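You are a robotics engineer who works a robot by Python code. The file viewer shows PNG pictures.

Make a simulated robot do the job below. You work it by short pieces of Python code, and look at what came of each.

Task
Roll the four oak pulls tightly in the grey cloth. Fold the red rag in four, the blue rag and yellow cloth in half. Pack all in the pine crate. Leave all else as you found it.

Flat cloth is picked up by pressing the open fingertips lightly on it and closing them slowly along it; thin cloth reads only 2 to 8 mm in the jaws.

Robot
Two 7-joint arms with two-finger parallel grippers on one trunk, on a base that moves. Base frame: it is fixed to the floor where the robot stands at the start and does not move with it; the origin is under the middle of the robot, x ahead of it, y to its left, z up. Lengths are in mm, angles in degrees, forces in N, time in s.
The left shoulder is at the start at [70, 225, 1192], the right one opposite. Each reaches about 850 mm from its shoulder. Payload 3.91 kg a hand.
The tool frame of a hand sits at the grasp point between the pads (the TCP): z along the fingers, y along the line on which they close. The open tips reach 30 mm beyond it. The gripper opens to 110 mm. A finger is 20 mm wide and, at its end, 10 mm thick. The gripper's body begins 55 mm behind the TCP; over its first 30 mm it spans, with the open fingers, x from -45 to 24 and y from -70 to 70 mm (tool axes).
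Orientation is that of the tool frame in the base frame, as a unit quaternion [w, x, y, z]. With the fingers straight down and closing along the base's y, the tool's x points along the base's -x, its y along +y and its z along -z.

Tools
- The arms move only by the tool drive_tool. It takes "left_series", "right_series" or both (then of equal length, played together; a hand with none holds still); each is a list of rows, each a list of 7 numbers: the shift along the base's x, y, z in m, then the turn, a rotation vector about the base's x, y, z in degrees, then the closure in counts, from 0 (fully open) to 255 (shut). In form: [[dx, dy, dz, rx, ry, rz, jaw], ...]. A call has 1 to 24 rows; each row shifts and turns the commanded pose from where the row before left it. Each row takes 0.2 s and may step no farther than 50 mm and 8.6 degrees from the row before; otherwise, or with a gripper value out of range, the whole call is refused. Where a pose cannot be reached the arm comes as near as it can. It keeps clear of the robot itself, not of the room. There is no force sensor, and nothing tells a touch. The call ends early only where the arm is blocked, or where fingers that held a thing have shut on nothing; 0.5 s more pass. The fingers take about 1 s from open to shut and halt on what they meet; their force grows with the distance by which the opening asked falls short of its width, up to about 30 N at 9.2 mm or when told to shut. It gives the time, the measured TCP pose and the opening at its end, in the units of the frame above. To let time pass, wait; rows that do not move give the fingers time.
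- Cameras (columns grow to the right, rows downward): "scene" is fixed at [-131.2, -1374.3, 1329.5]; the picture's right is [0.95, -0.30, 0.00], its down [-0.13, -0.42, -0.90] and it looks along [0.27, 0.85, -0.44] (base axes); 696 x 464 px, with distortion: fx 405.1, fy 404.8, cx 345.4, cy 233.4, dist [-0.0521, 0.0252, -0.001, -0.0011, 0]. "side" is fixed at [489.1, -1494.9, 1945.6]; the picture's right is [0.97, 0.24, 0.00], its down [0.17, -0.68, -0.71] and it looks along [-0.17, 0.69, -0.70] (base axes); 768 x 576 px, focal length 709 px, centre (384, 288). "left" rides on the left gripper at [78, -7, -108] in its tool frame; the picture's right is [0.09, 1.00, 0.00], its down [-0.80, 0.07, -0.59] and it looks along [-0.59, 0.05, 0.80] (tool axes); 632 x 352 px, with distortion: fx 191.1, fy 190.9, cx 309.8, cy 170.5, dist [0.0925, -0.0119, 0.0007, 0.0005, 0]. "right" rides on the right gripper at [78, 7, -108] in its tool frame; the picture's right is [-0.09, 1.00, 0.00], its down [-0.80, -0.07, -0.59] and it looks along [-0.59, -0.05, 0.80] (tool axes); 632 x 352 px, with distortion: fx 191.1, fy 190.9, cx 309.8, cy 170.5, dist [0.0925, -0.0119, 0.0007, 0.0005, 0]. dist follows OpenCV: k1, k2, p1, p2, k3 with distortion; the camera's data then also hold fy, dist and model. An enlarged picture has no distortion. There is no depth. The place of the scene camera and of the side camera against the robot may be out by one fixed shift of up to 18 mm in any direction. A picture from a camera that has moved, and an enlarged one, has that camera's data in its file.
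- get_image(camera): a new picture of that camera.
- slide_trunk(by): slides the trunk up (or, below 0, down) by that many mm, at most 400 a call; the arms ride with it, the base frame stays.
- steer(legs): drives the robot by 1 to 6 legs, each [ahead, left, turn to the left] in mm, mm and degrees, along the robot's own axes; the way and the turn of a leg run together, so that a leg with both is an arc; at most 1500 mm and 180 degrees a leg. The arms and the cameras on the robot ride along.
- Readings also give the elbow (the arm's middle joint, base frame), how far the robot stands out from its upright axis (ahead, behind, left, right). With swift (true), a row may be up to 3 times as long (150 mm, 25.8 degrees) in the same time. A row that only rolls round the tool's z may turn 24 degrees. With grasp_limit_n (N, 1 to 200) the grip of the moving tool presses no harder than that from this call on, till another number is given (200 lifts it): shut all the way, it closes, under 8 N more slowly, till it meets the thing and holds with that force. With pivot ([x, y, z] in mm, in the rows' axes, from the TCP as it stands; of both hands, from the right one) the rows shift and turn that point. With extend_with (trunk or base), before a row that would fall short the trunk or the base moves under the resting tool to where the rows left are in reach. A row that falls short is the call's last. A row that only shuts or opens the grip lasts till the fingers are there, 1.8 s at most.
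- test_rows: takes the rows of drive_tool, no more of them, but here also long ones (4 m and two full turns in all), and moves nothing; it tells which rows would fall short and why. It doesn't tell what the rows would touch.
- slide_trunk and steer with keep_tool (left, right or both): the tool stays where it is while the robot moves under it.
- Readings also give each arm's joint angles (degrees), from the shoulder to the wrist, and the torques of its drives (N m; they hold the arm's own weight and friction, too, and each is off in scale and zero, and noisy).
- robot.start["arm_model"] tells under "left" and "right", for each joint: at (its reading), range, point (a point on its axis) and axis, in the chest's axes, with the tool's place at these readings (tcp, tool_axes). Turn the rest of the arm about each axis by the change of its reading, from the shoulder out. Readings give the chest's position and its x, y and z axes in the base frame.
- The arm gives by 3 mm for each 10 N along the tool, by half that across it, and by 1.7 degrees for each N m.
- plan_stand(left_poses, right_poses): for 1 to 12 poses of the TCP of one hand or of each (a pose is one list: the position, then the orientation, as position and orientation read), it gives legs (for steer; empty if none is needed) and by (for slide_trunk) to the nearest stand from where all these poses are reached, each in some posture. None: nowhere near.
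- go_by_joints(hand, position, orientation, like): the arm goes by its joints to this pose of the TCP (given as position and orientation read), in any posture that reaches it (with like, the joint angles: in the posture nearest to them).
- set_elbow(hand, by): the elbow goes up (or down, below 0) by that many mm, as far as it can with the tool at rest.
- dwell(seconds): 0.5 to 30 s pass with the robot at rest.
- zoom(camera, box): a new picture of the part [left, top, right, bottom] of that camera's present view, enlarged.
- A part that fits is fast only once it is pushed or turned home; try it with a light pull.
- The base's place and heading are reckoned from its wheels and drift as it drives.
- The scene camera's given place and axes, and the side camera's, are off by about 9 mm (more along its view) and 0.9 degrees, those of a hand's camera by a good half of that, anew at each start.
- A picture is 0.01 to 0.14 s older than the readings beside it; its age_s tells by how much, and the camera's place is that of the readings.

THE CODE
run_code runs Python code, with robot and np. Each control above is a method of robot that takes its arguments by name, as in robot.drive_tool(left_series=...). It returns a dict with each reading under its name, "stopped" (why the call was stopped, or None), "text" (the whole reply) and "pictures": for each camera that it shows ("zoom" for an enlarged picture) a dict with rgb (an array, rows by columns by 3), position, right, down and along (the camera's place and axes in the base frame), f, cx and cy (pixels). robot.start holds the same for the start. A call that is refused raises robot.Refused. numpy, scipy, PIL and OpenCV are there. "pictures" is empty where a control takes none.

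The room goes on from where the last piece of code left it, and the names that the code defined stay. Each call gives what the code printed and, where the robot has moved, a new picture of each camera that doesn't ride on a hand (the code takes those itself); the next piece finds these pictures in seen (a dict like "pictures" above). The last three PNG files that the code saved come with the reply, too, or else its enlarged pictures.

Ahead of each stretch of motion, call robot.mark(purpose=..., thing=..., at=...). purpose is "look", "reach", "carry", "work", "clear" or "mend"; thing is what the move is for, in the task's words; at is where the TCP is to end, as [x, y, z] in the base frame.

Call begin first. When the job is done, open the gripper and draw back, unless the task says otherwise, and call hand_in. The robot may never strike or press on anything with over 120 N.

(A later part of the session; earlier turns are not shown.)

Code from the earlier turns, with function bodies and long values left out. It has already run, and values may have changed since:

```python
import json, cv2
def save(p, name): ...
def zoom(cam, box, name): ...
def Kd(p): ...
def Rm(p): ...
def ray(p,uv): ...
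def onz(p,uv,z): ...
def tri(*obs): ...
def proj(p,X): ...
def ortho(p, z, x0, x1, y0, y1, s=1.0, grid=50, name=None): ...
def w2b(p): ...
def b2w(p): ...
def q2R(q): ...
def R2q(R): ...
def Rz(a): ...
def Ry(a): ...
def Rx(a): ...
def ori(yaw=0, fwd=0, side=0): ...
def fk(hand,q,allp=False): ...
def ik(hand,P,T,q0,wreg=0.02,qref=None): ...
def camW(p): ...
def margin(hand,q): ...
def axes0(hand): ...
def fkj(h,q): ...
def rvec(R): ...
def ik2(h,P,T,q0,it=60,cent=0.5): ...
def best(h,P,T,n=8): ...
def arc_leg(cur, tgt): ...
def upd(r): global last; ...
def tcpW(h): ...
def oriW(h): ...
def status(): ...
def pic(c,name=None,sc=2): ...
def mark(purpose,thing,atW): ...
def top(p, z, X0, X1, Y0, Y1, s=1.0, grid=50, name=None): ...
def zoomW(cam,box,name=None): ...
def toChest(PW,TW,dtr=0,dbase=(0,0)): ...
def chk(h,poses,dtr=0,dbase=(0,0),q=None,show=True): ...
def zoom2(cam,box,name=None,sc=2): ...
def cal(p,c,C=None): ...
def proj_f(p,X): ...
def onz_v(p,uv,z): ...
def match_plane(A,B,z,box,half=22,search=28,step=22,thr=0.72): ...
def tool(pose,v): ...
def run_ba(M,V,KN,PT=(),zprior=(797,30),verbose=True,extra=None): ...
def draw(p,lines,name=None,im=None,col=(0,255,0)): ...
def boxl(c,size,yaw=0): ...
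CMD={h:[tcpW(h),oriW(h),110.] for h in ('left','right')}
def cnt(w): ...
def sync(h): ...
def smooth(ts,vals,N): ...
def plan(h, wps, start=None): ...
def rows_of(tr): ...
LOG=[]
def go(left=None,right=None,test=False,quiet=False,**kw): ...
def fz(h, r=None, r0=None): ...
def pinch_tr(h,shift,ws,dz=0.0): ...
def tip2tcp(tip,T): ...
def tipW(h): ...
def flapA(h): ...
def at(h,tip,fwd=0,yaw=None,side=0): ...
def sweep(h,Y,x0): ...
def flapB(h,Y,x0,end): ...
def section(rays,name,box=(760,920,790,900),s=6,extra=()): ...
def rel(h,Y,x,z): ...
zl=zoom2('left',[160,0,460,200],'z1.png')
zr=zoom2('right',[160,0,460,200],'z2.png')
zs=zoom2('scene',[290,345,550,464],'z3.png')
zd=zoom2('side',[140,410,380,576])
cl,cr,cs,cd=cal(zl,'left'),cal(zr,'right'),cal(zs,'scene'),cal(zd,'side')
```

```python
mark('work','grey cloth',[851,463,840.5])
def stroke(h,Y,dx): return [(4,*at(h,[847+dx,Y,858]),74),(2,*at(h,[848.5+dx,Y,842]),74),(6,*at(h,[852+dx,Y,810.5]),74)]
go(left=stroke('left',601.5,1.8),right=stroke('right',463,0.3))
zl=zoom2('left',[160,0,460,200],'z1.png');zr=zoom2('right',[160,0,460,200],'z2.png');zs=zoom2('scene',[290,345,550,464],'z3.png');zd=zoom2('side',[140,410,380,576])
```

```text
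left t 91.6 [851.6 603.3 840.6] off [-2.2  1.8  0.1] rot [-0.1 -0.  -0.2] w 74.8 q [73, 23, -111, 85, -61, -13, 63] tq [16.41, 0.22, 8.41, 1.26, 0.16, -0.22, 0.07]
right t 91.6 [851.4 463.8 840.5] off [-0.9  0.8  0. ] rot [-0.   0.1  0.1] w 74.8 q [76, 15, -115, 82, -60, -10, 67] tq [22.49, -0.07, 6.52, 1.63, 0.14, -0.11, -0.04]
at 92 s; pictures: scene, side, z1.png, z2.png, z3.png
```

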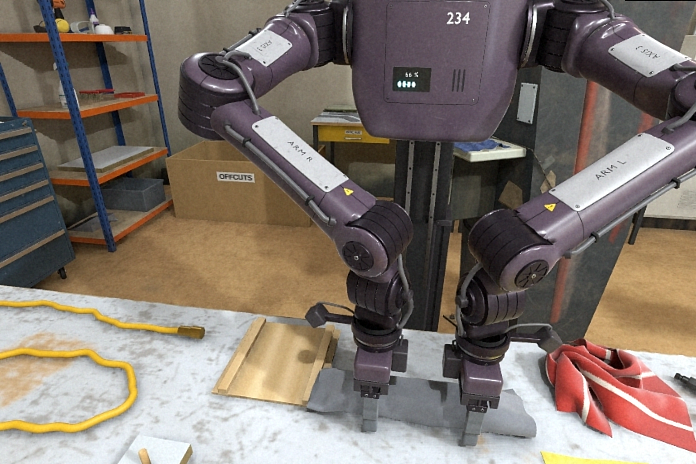

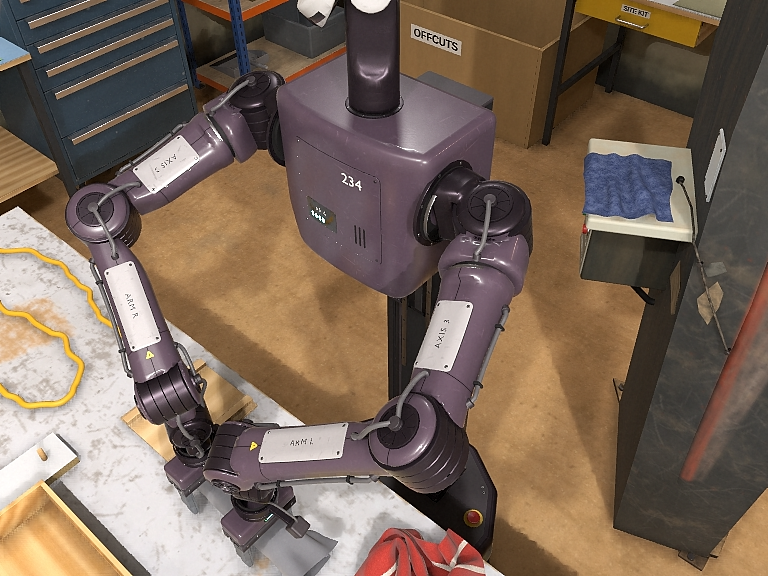

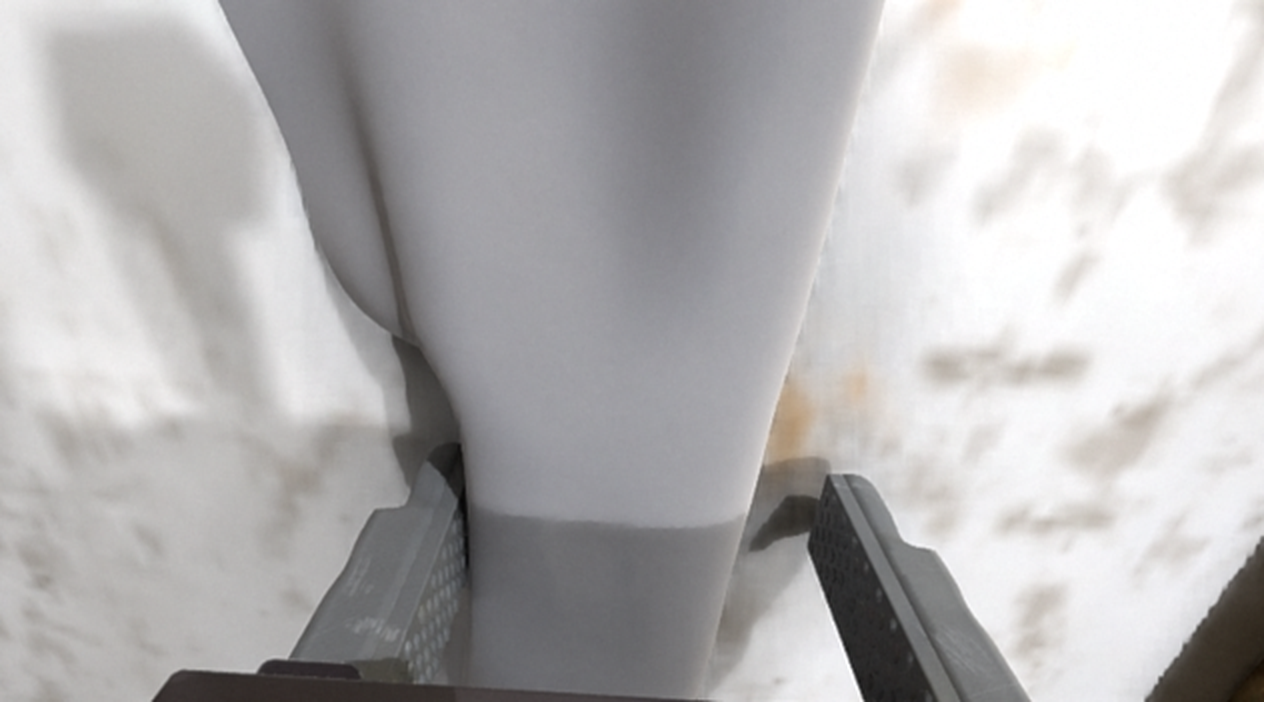

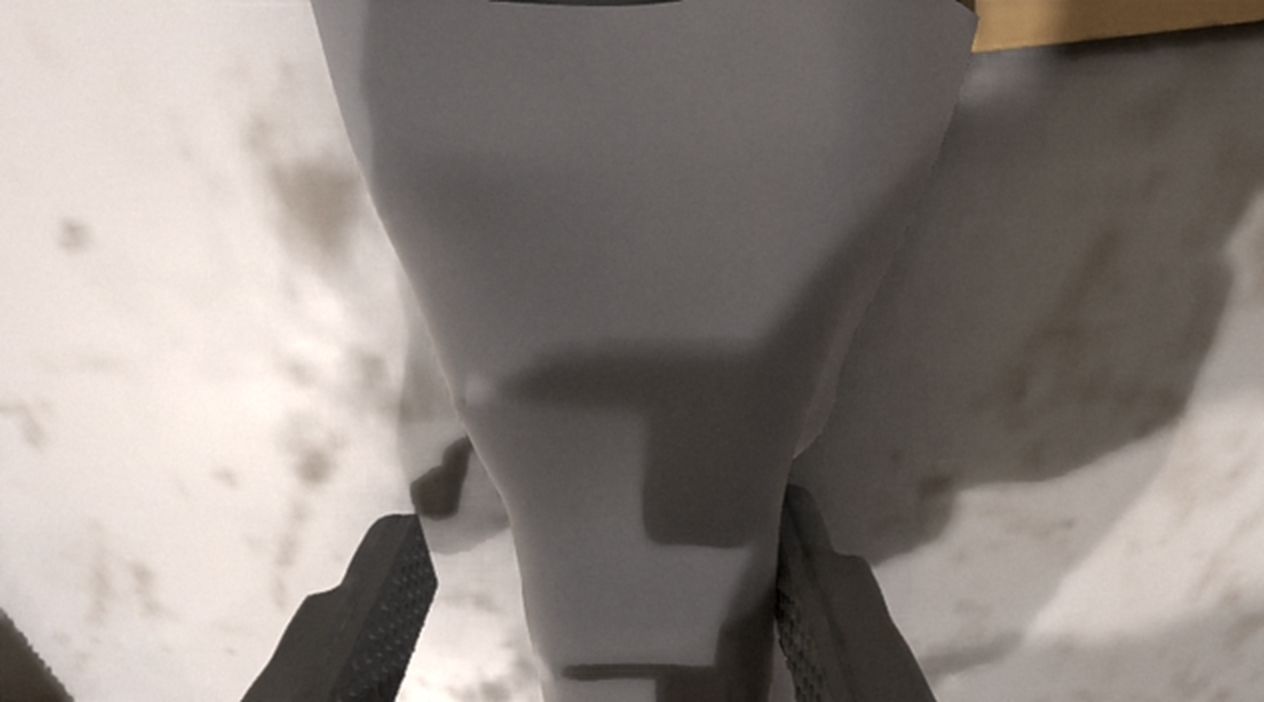

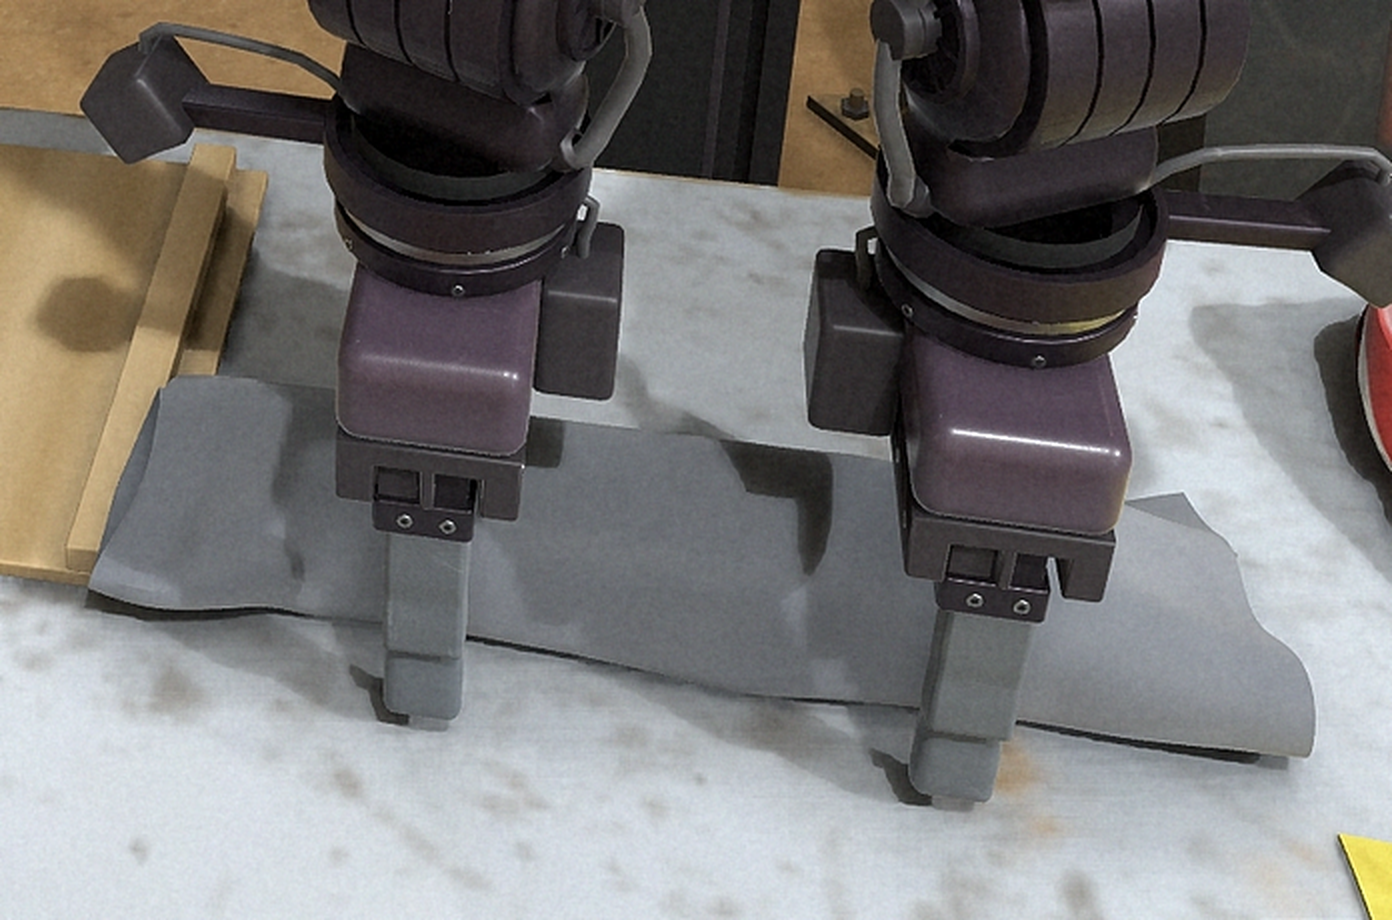

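```python
cl,cr,cs,cd=cal(zl,'left'),cal(zr,'right'),cal(zs,'scene'),cal(zd,'side')
section([(cl,(468,560),(255,0,0)),(cl,(733,560),(255,0,0)),(cr,(778,580),(0,0,255)),(cr,(522,580),(0,0,255)),(cs,(880,703),(0,150,0)),(cs,(870,458),(0,150,0)),(cs,(500,640),(0,200,200)),(cs,(560,419),(0,200,200))],'o1.png',extra=[((818,801.5),(858,841.5))])
zd=zoom2('side',[250,490,360,576],'z3.png')
```

```text
(468, 560) Y at z820 589
(733, 560) Y at z820 594
(778, 580) Y at z820 472
(522, 580) Y at z820 468
(880, 703) Y at z820 585
(870, 458) Y at z820 588
(500, 640) Y at z820 483
(560, 419) Y at z820 494
at 92 s; pictures: o1.png, z3.png
```

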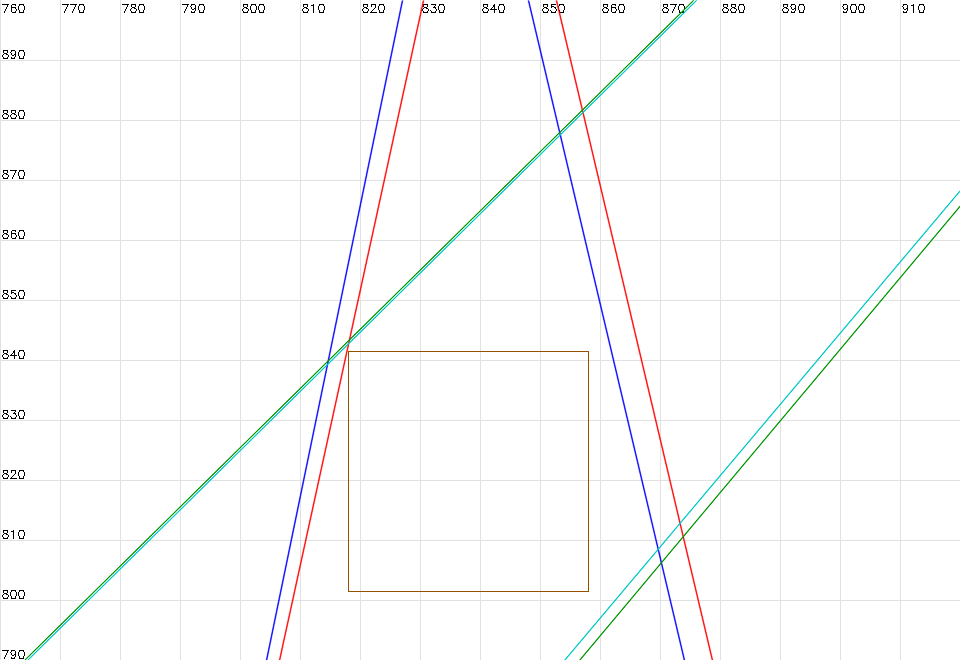

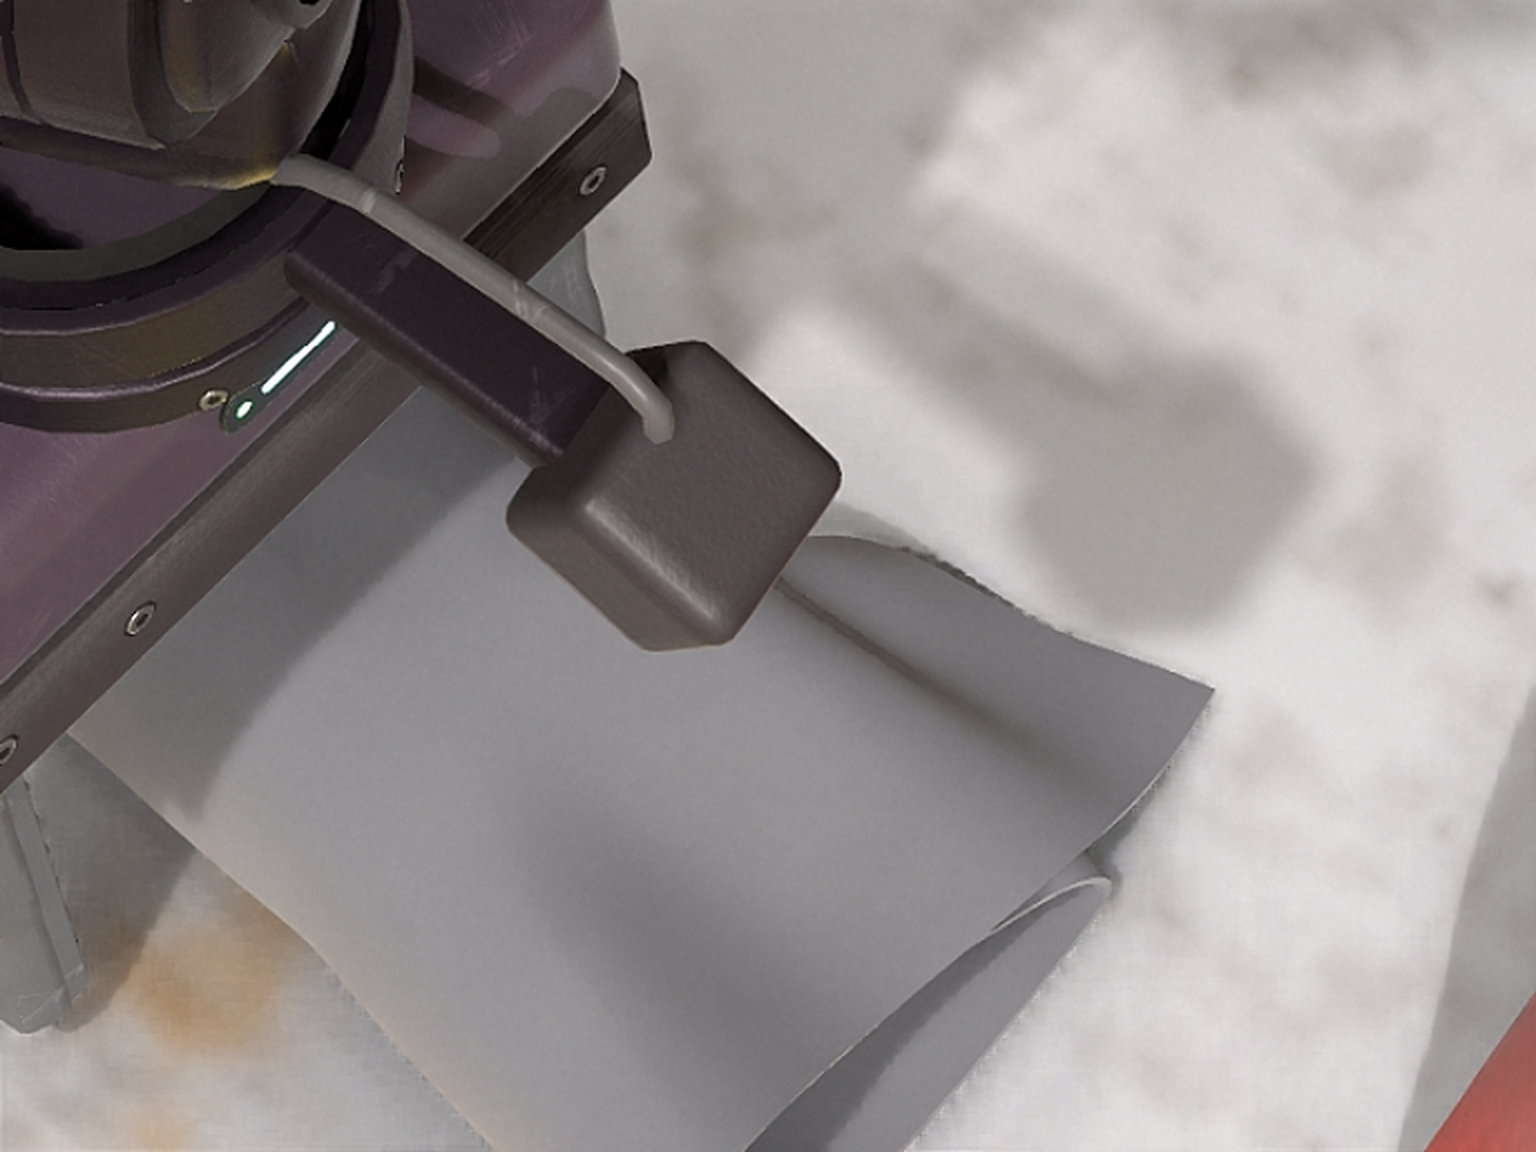

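```python
mark('work','grey cloth',[840,463,840.5])
def closeon(h,dx):
    P,T,w=CMD[h];return {'tr':[(P.copy(),T,w)]+[(P+[dx*f,0,0],T,ww) for f,ww in ((.3,65),(.6,57),(.85,50),(1,42),(1,0))]}
go(left=closeon('left',-10),right=closeon('right',-11.5))
zl=zoom2('left',[160,0,460,200],'z1.png');zr=zoom2('right',[160,0,460,200],'z2.png');zs=zoom2('scene',[290,345,550,464],'z3.png')
```

```text
left t 93.4 [852.  603.5 842.8] off [8.2 2.  2.3] rot [-0.2 -0.7  0.1] w 43.2 q [74, 24, -112, 88, -60, -14, 64] tq [8.01, -1.54, 3.17, 6.91, -1.97, 2.67, 0.22]
right t 93.4 [850.8 464.  842.3] off [10.   1.   1.8] rot [ 0.2 -0.8 -0.5] w 43.6 q [76, 16, -115, 84, -60, -12, 68] tq [9.46, -1.88, 2.66, 11.21, -2.26, 3.72, 0.01]
at 96 s; pictures: scene, side, z1.png, z2.png, z3.png
```

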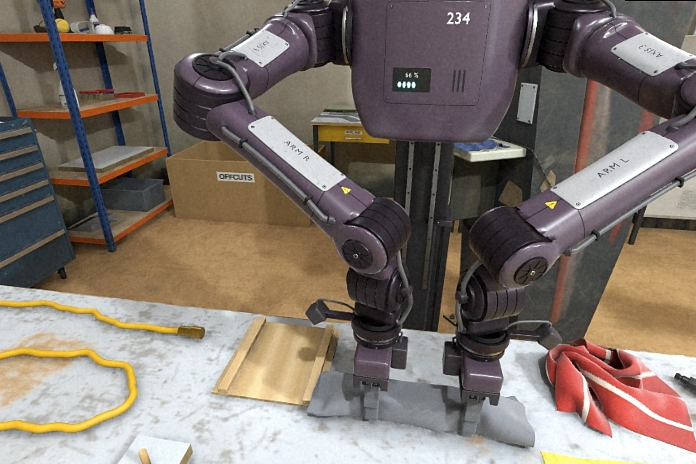

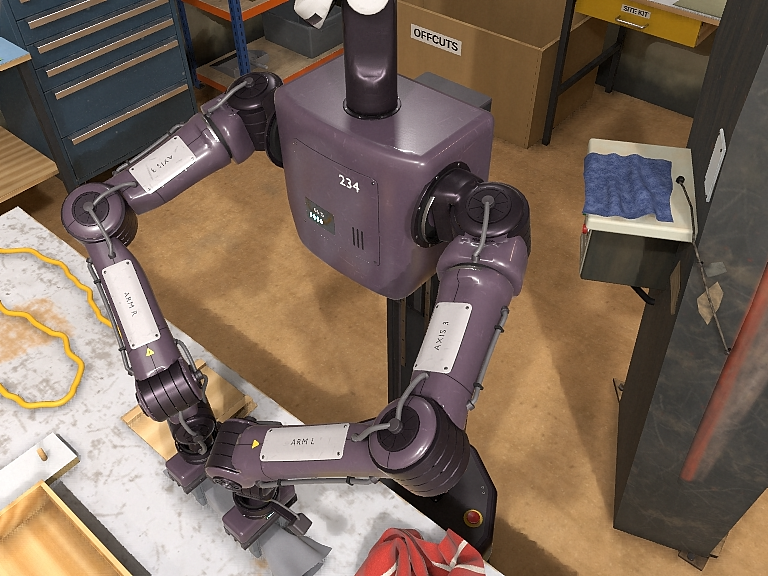

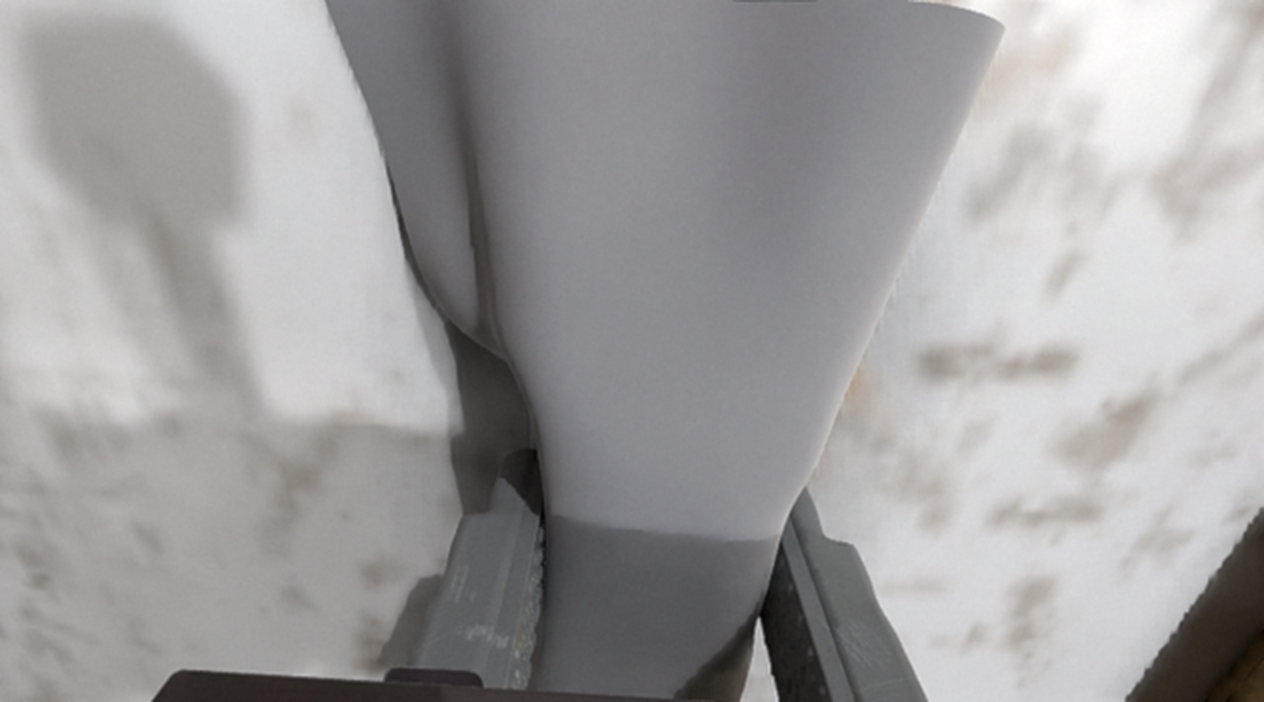

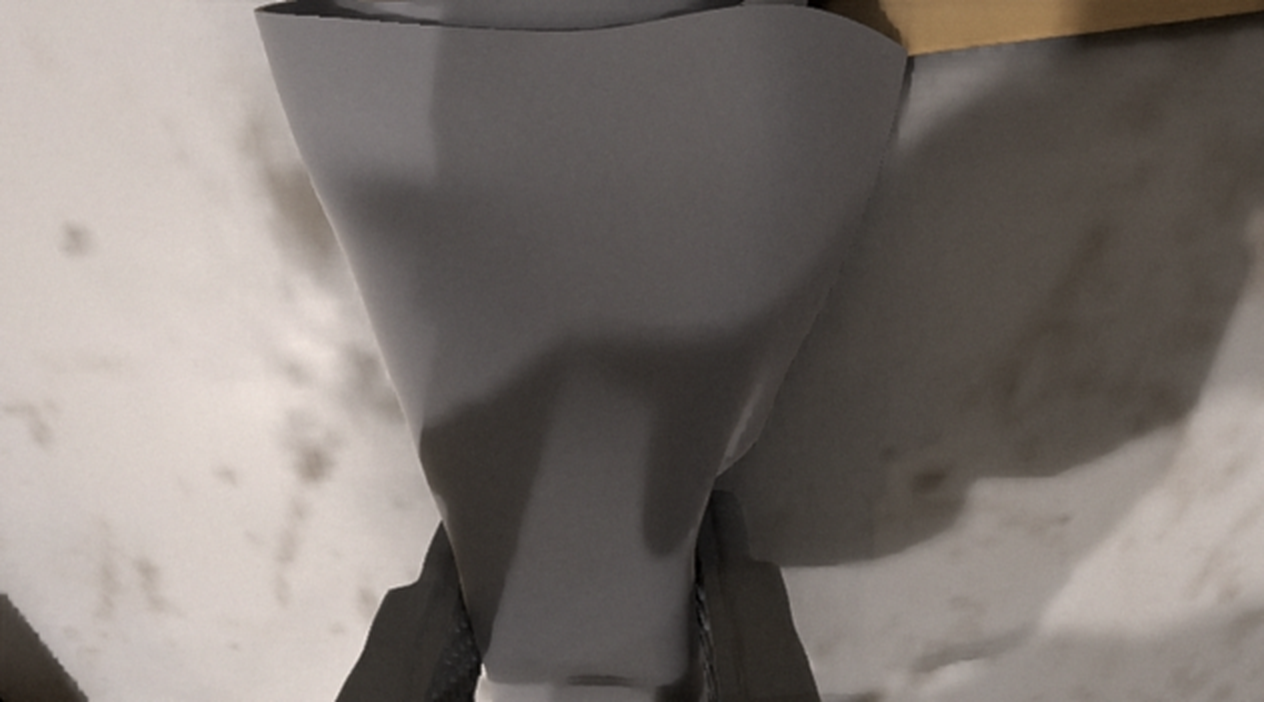

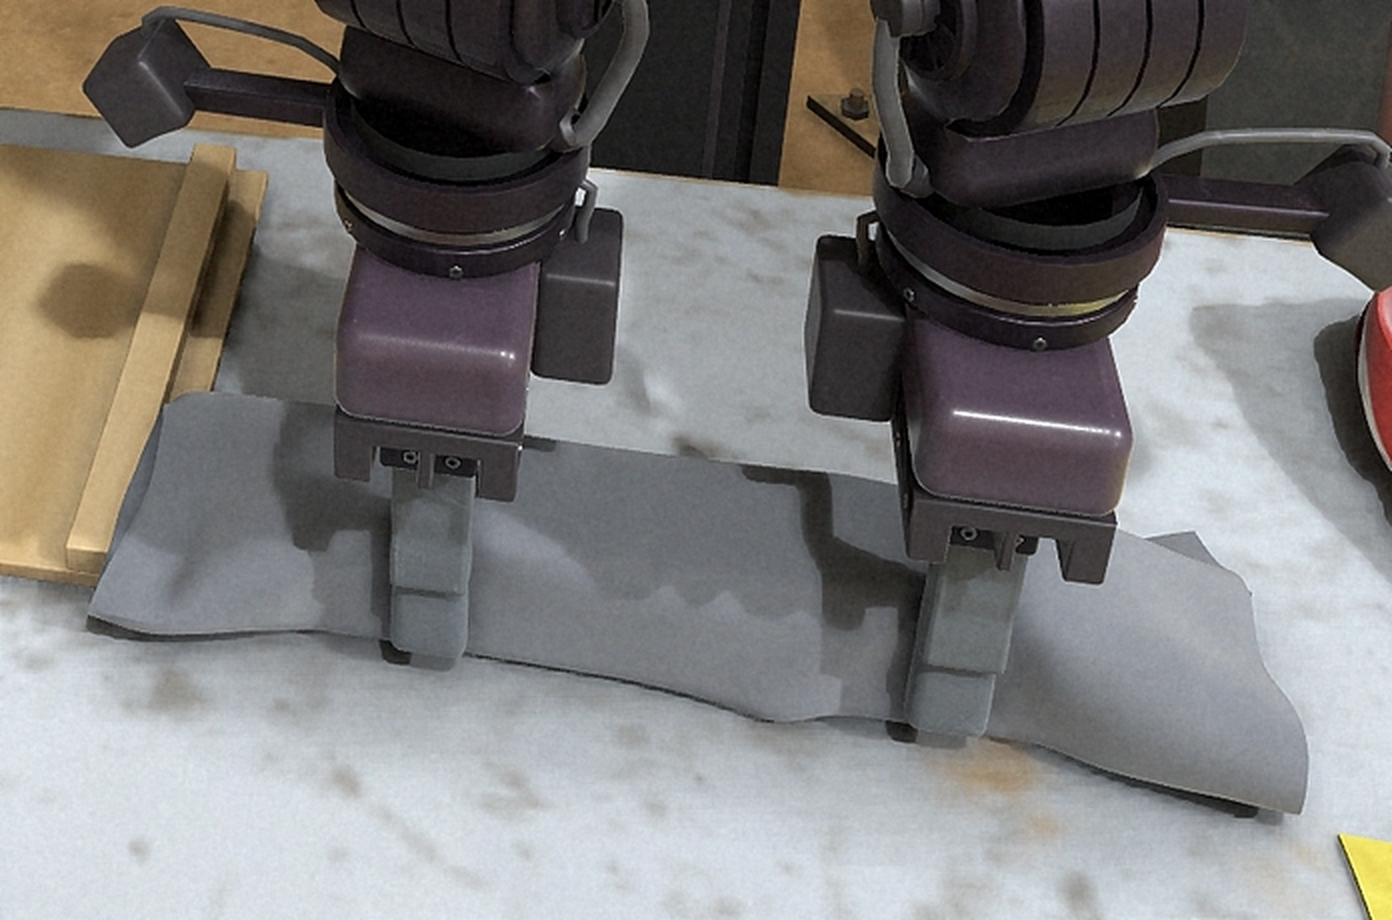

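```python
print(last['text'])
def tq(txt,h):
    import re
    return {h+'_joint torques':json.loads(re.search(h+r'_joint torques: (\[.*?\])',txt).group(1))}
for h in ('left','right'): print(h,fz(h,r0=tq(LOG[-2],h)))
print(LOG[-2])
```

```text
clock: 93.4
left_position: [177.9, -1028.8, 842.8]
left_orientation: [0.006, 0.976, -0.22, -0.003]
left_gripper_width: 43.2
left_joint angles: [74.3, 23.5, -112.2, 87.8, -60.2, -14.4, 64.2]
left_joint torques: [8.01, -1.54, 3.17, 6.91, -1.97, 2.67, 0.22]
left_elbow: [434.0, -1047.0, 1249.0]
right_position: [52.5, -967.7, 842.3]
right_orientation: [0.0, 0.225, 0.974, -0.007]
right_gripper_width: 43.6
right_joint angles: [75.8, 15.9, -114.7, 84.2, -59.5, -12.0, 68.3]
right_joint torques: [9.46, -1.88, 2.66, 11.21, -2.26, 3.72, 0.01]
right_elbow: [-126.0, -787.0, 1253.0]
left joints allow a turn about the tool's z of: [250.0, -120.0]
right joints allow a turn about the tool's z of: [120.0, -260.0]
trunk travel left (down, up): [-827.0, 113.0]
robot x, y, heading: [286.6, -594.6, -116.4]
stands out: [510.0, 260.0, 400.0, 360.0]
chest position: [283.9, -608.4, 1332.4]
chest axes: [[-0.4392, -0.8983, -0.0092], [0.8984, -0.4392, -0.0003], [-0.0038, -0.0084, 1.0]]
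left [17.4 -1.5  0.9]
right [25.6  2.3 -0.6]
clock: 91.6
left_position: [177.9, -1028.4, 840.6]
left_orientation: [0.0, 0.975, -0.222, -0.001]
left_gripper_width: 74.8
left_joint angles: [73.4, 22.7, -111.3, 85.2, -60.9, -13.2, 62.6]
left_joint torques: [16.41, 0.22, 8.41, 1.26, 0.16, -0.22, 0.07]
left_elbow: [430.0, -1045.0, 1245.0]
right_position: [52.1, -968.1, 840.5]
right_orientation: [0.0, 0.22, 0.976, 0.001]
right_gripper_width: 74.8
right_joint angles: [75.7, 14.8, -115.0, 81.5, -59.7, -9.8, 66.6]
right_joint torques: [22.49, -0.07, 6.52, 1.63, 0.14, -0.11, -0.04]
right_elbow: [-121.0, -790.0, 1251.0]
left joints allow a turn about the tool's z of: [250.0, -120.0]
right joints allow a turn about the tool's z of: [120.0, -260.0]
trunk travel left (down, up): [-827.0, 113.0]
robot x, y, heading: [286.8, -594.2, -116.4]
stands out: [510.0, 260.0, 400.0, 360.0]
chest position: [286.7, -602.6, 1332.3]
chest axes: [[-0.4392, -0.8984, -0.0045], [0.8984, -0.4392, -0.0002], [-0.0018, -0.0041, 1.0]]
at 96 s; pictures: none, as the robot has not moved
```

```python
ref={h:tq(LOG[-2],h) for h in ('left','right')}
mark('work','grey cloth',[851,463,847])
go(left=[(2,CMD['left'][0]+[8,0,1],None,0),(2,CMD['left'][0]+[9,0,7],None,0)],right=[(2,CMD['right'][0]+[9.5,0,1],None,0),(2,CMD['right'][0]+[11,0,7],None,0)])
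for h in ('left','right'): print(h,fz(h,r0=ref[h]))
print(last['chest position'])
zs=zoom2('scene',[290,345,550,464],'z3.png')
```

```text
left t 98.4 [850.9 603.5 849.2] off [-1.9  2.   1.7] rot [-0.1 -0.1  0.2] w 42.4 q [75, 23, -112, 88, -61, -13, 64] tq [16.44, -0.29, 9.37, 0.33, -0.14, 0.71, -0.12]
right t 98.4 [850.6 464.  848.4] off [-1.2  1.   0.9] rot [-0.  -0.4 -0.2] w 43.2 q [77, 15, -116, 84, -60, -10, 69] tq [22.94, -0.2, 7.13, -0.37, 0.34, -0.01, -0.12]
left [-1.   1.1  0.5]
right [-4.  -1.6  3.7]
[285.6, -604.7, 1332.0]
at 99 s; pictures: scene, side, z3.png
```

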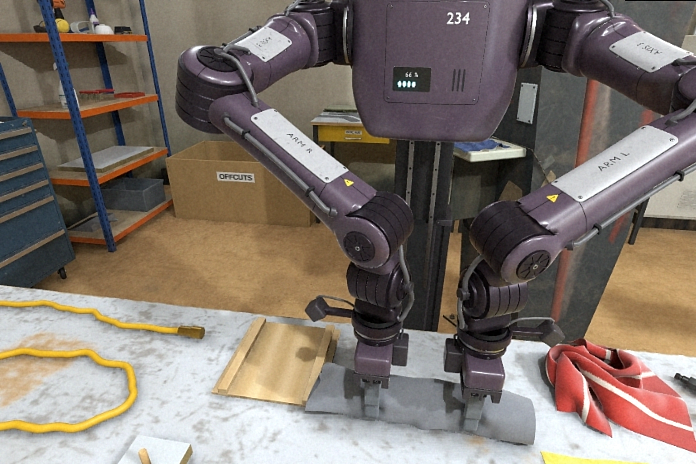

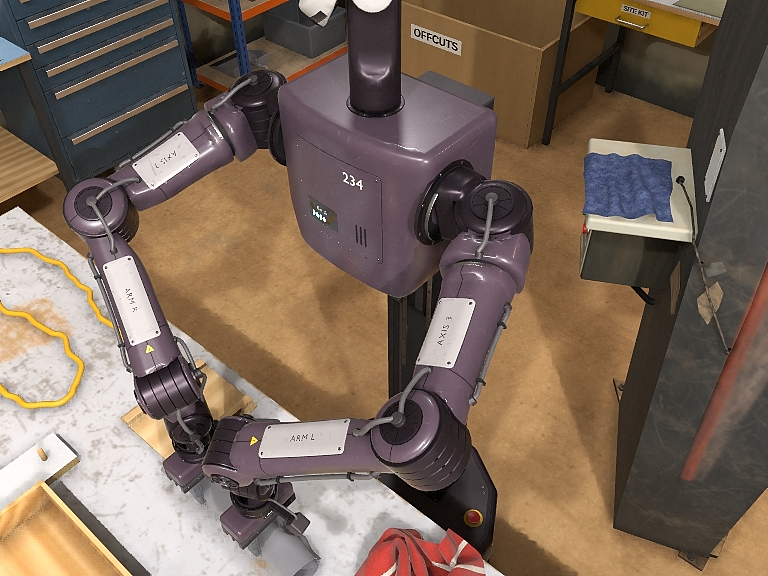

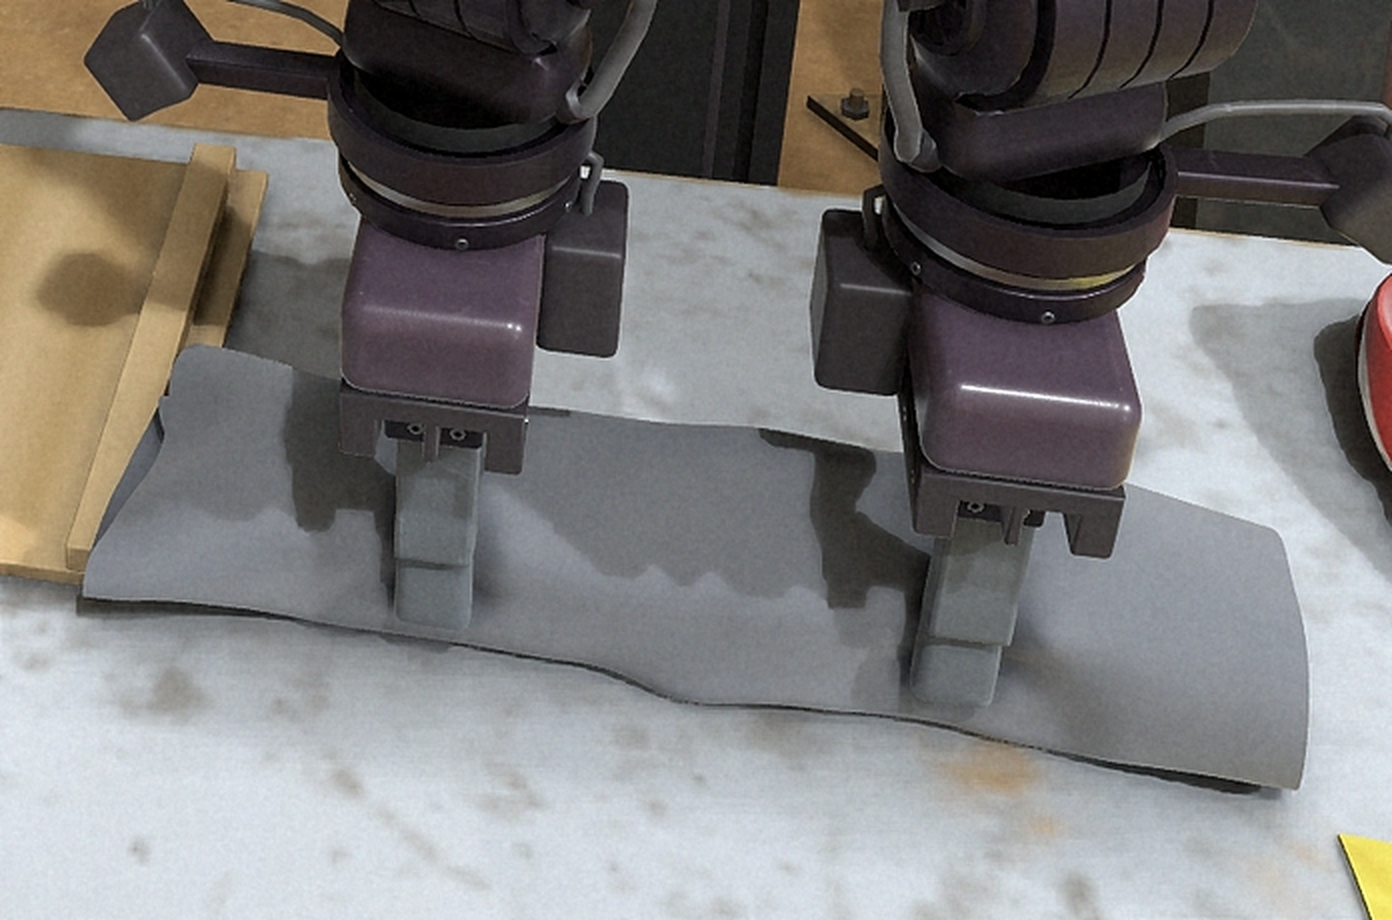

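```python
r=robot.get_image(camera='left');print({k:v for k,v in r.items() if k not in('pictures','text')})
zl=zoom2('left',[130,0,490,200],'z1.png');zr=zoom2('right',[130,0,490,200],'z2.png');zd=zoom2('side',[150,420,370,576],'z3.png')
```

```text
{'stopped': None, 'taken': ''}
at 106 s; pictures: z1.png, z2.png, z3.png
```

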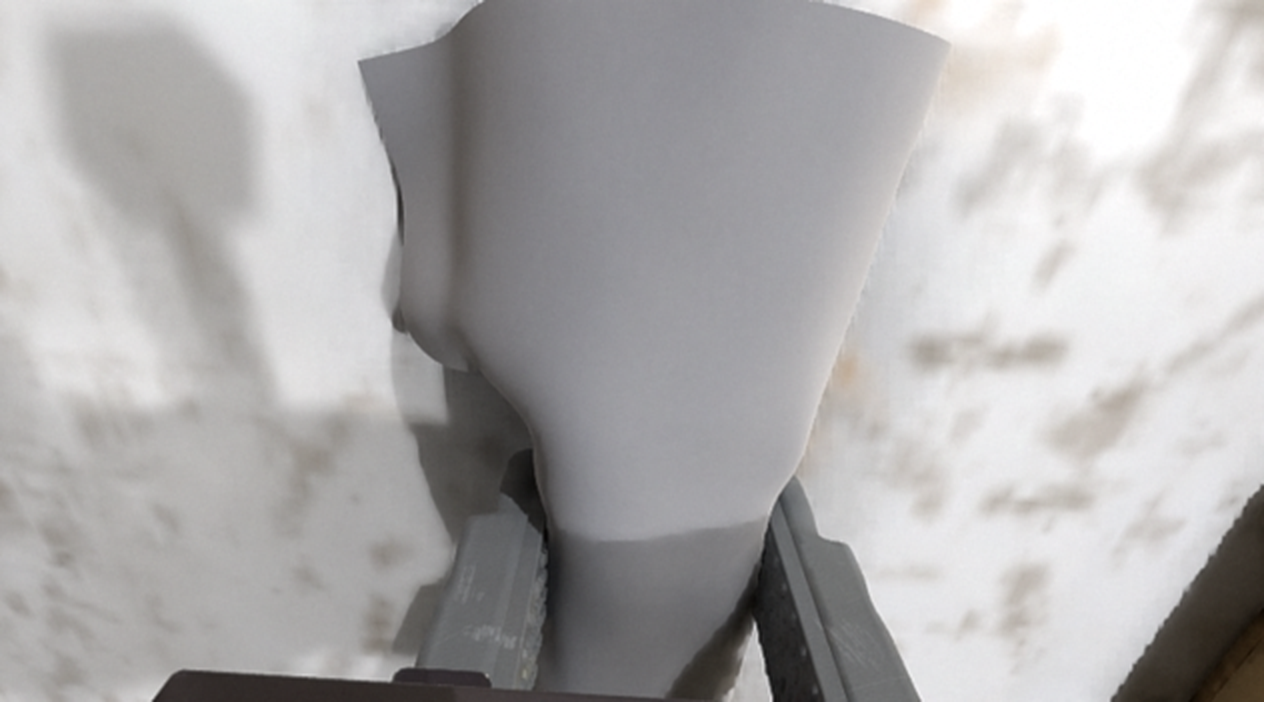

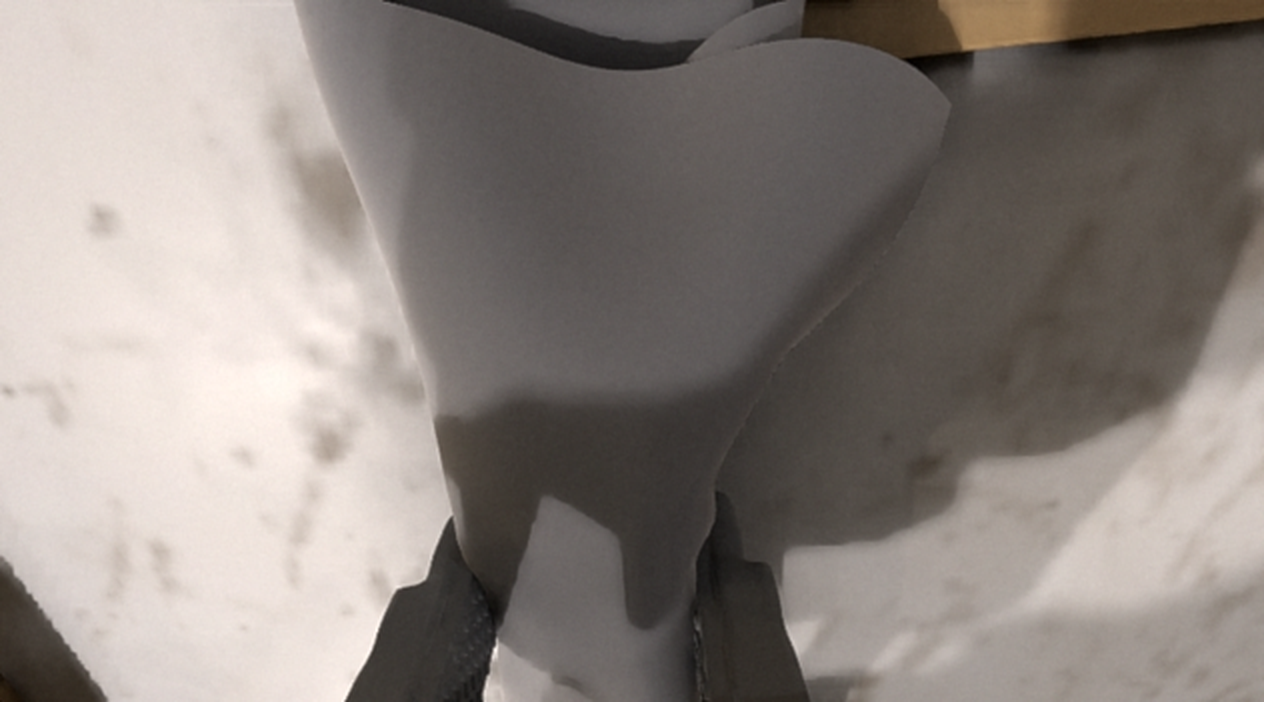

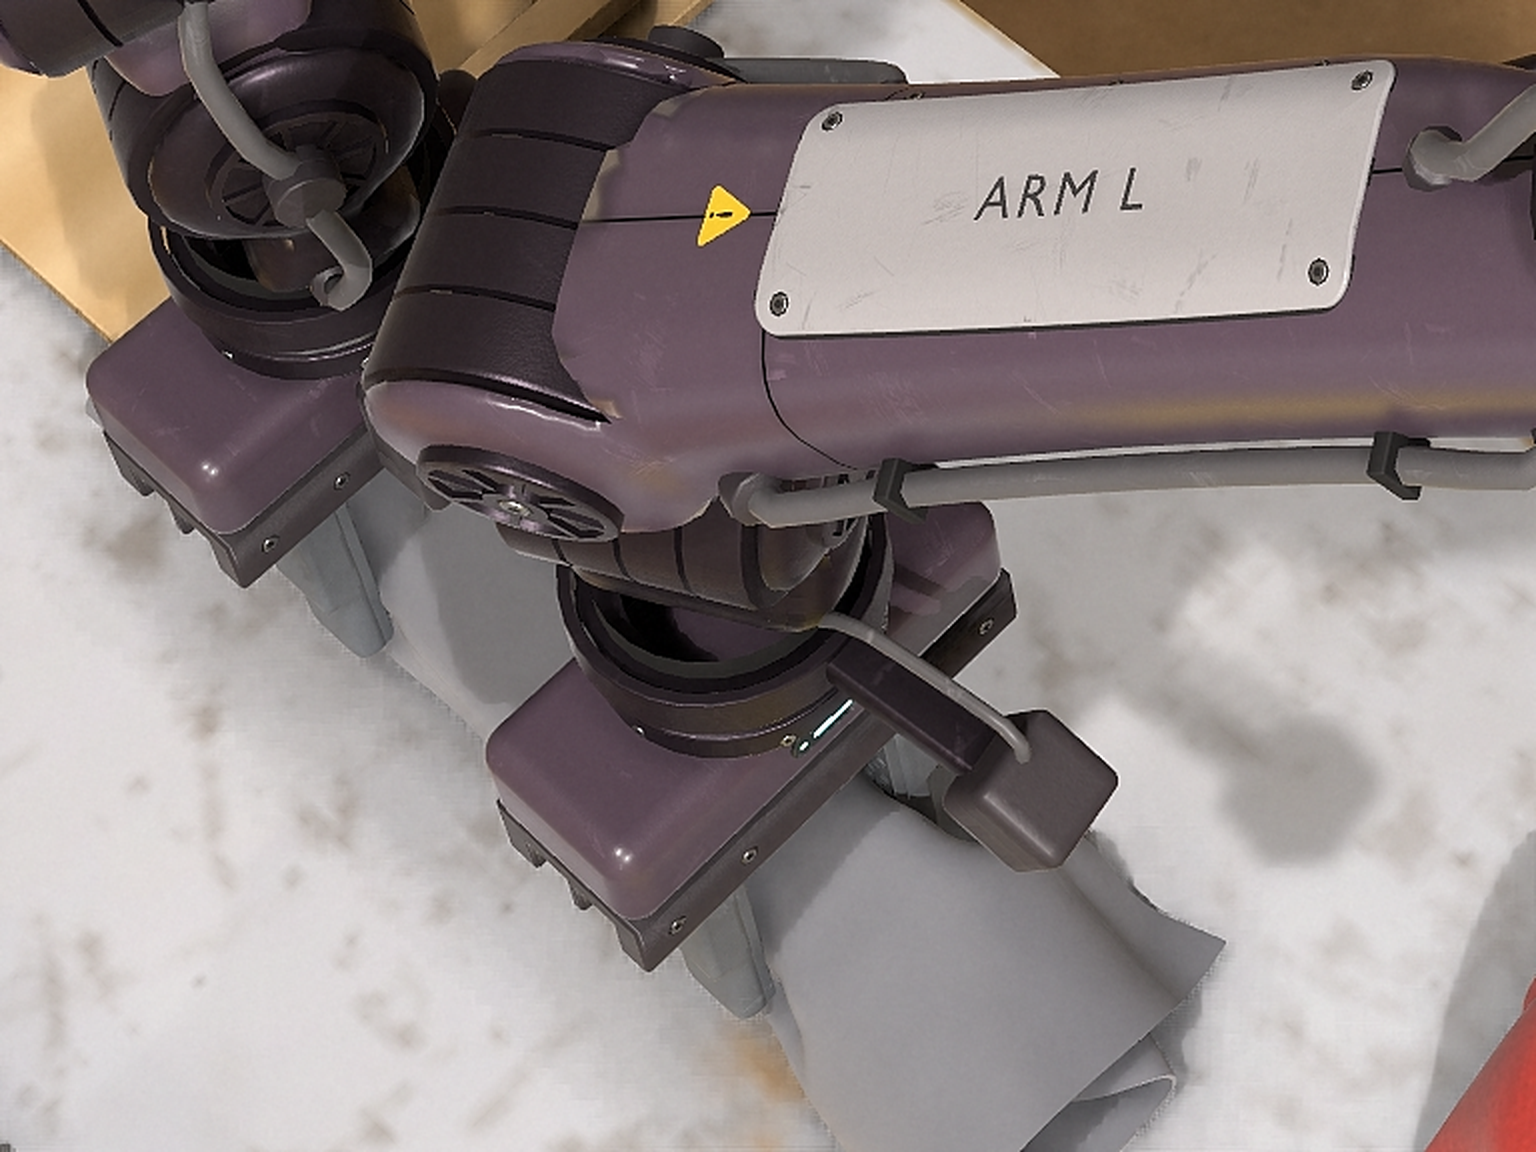

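```python
zs_old=zs
upd(robot.dwell(seconds=0.5));status()
for h in ('left','right'): print(h,fz(h,r0=ref[h]))
zs=zoom2('scene',[290,345,550,464],'z3.png')
```

```text
t 109.8 stopped None baseW [412.8 514.7] head -116.4 chest z 1332.0
left [851.7 603.  849.8] z [-0.001 -0.006 -1.   ] y [ 1.     0.002 -0.001] w 41.2 q [74.8, 23.2, -111.5, 86.7, -61.4, -12.5, 63.7]
right [851.7 464.4 849.4] z [-0.004  0.001 -1.   ] y [-1.    -0.006  0.004] w 40.4 q [77.3, 14.9, -115.4, 82.7, -60.0, -8.7, 67.4]
left [ 0.9 -0.2  3. ]
right [-1.3 -0.5  6. ]
at 111 s; pictures: scene, side, z3.png
```

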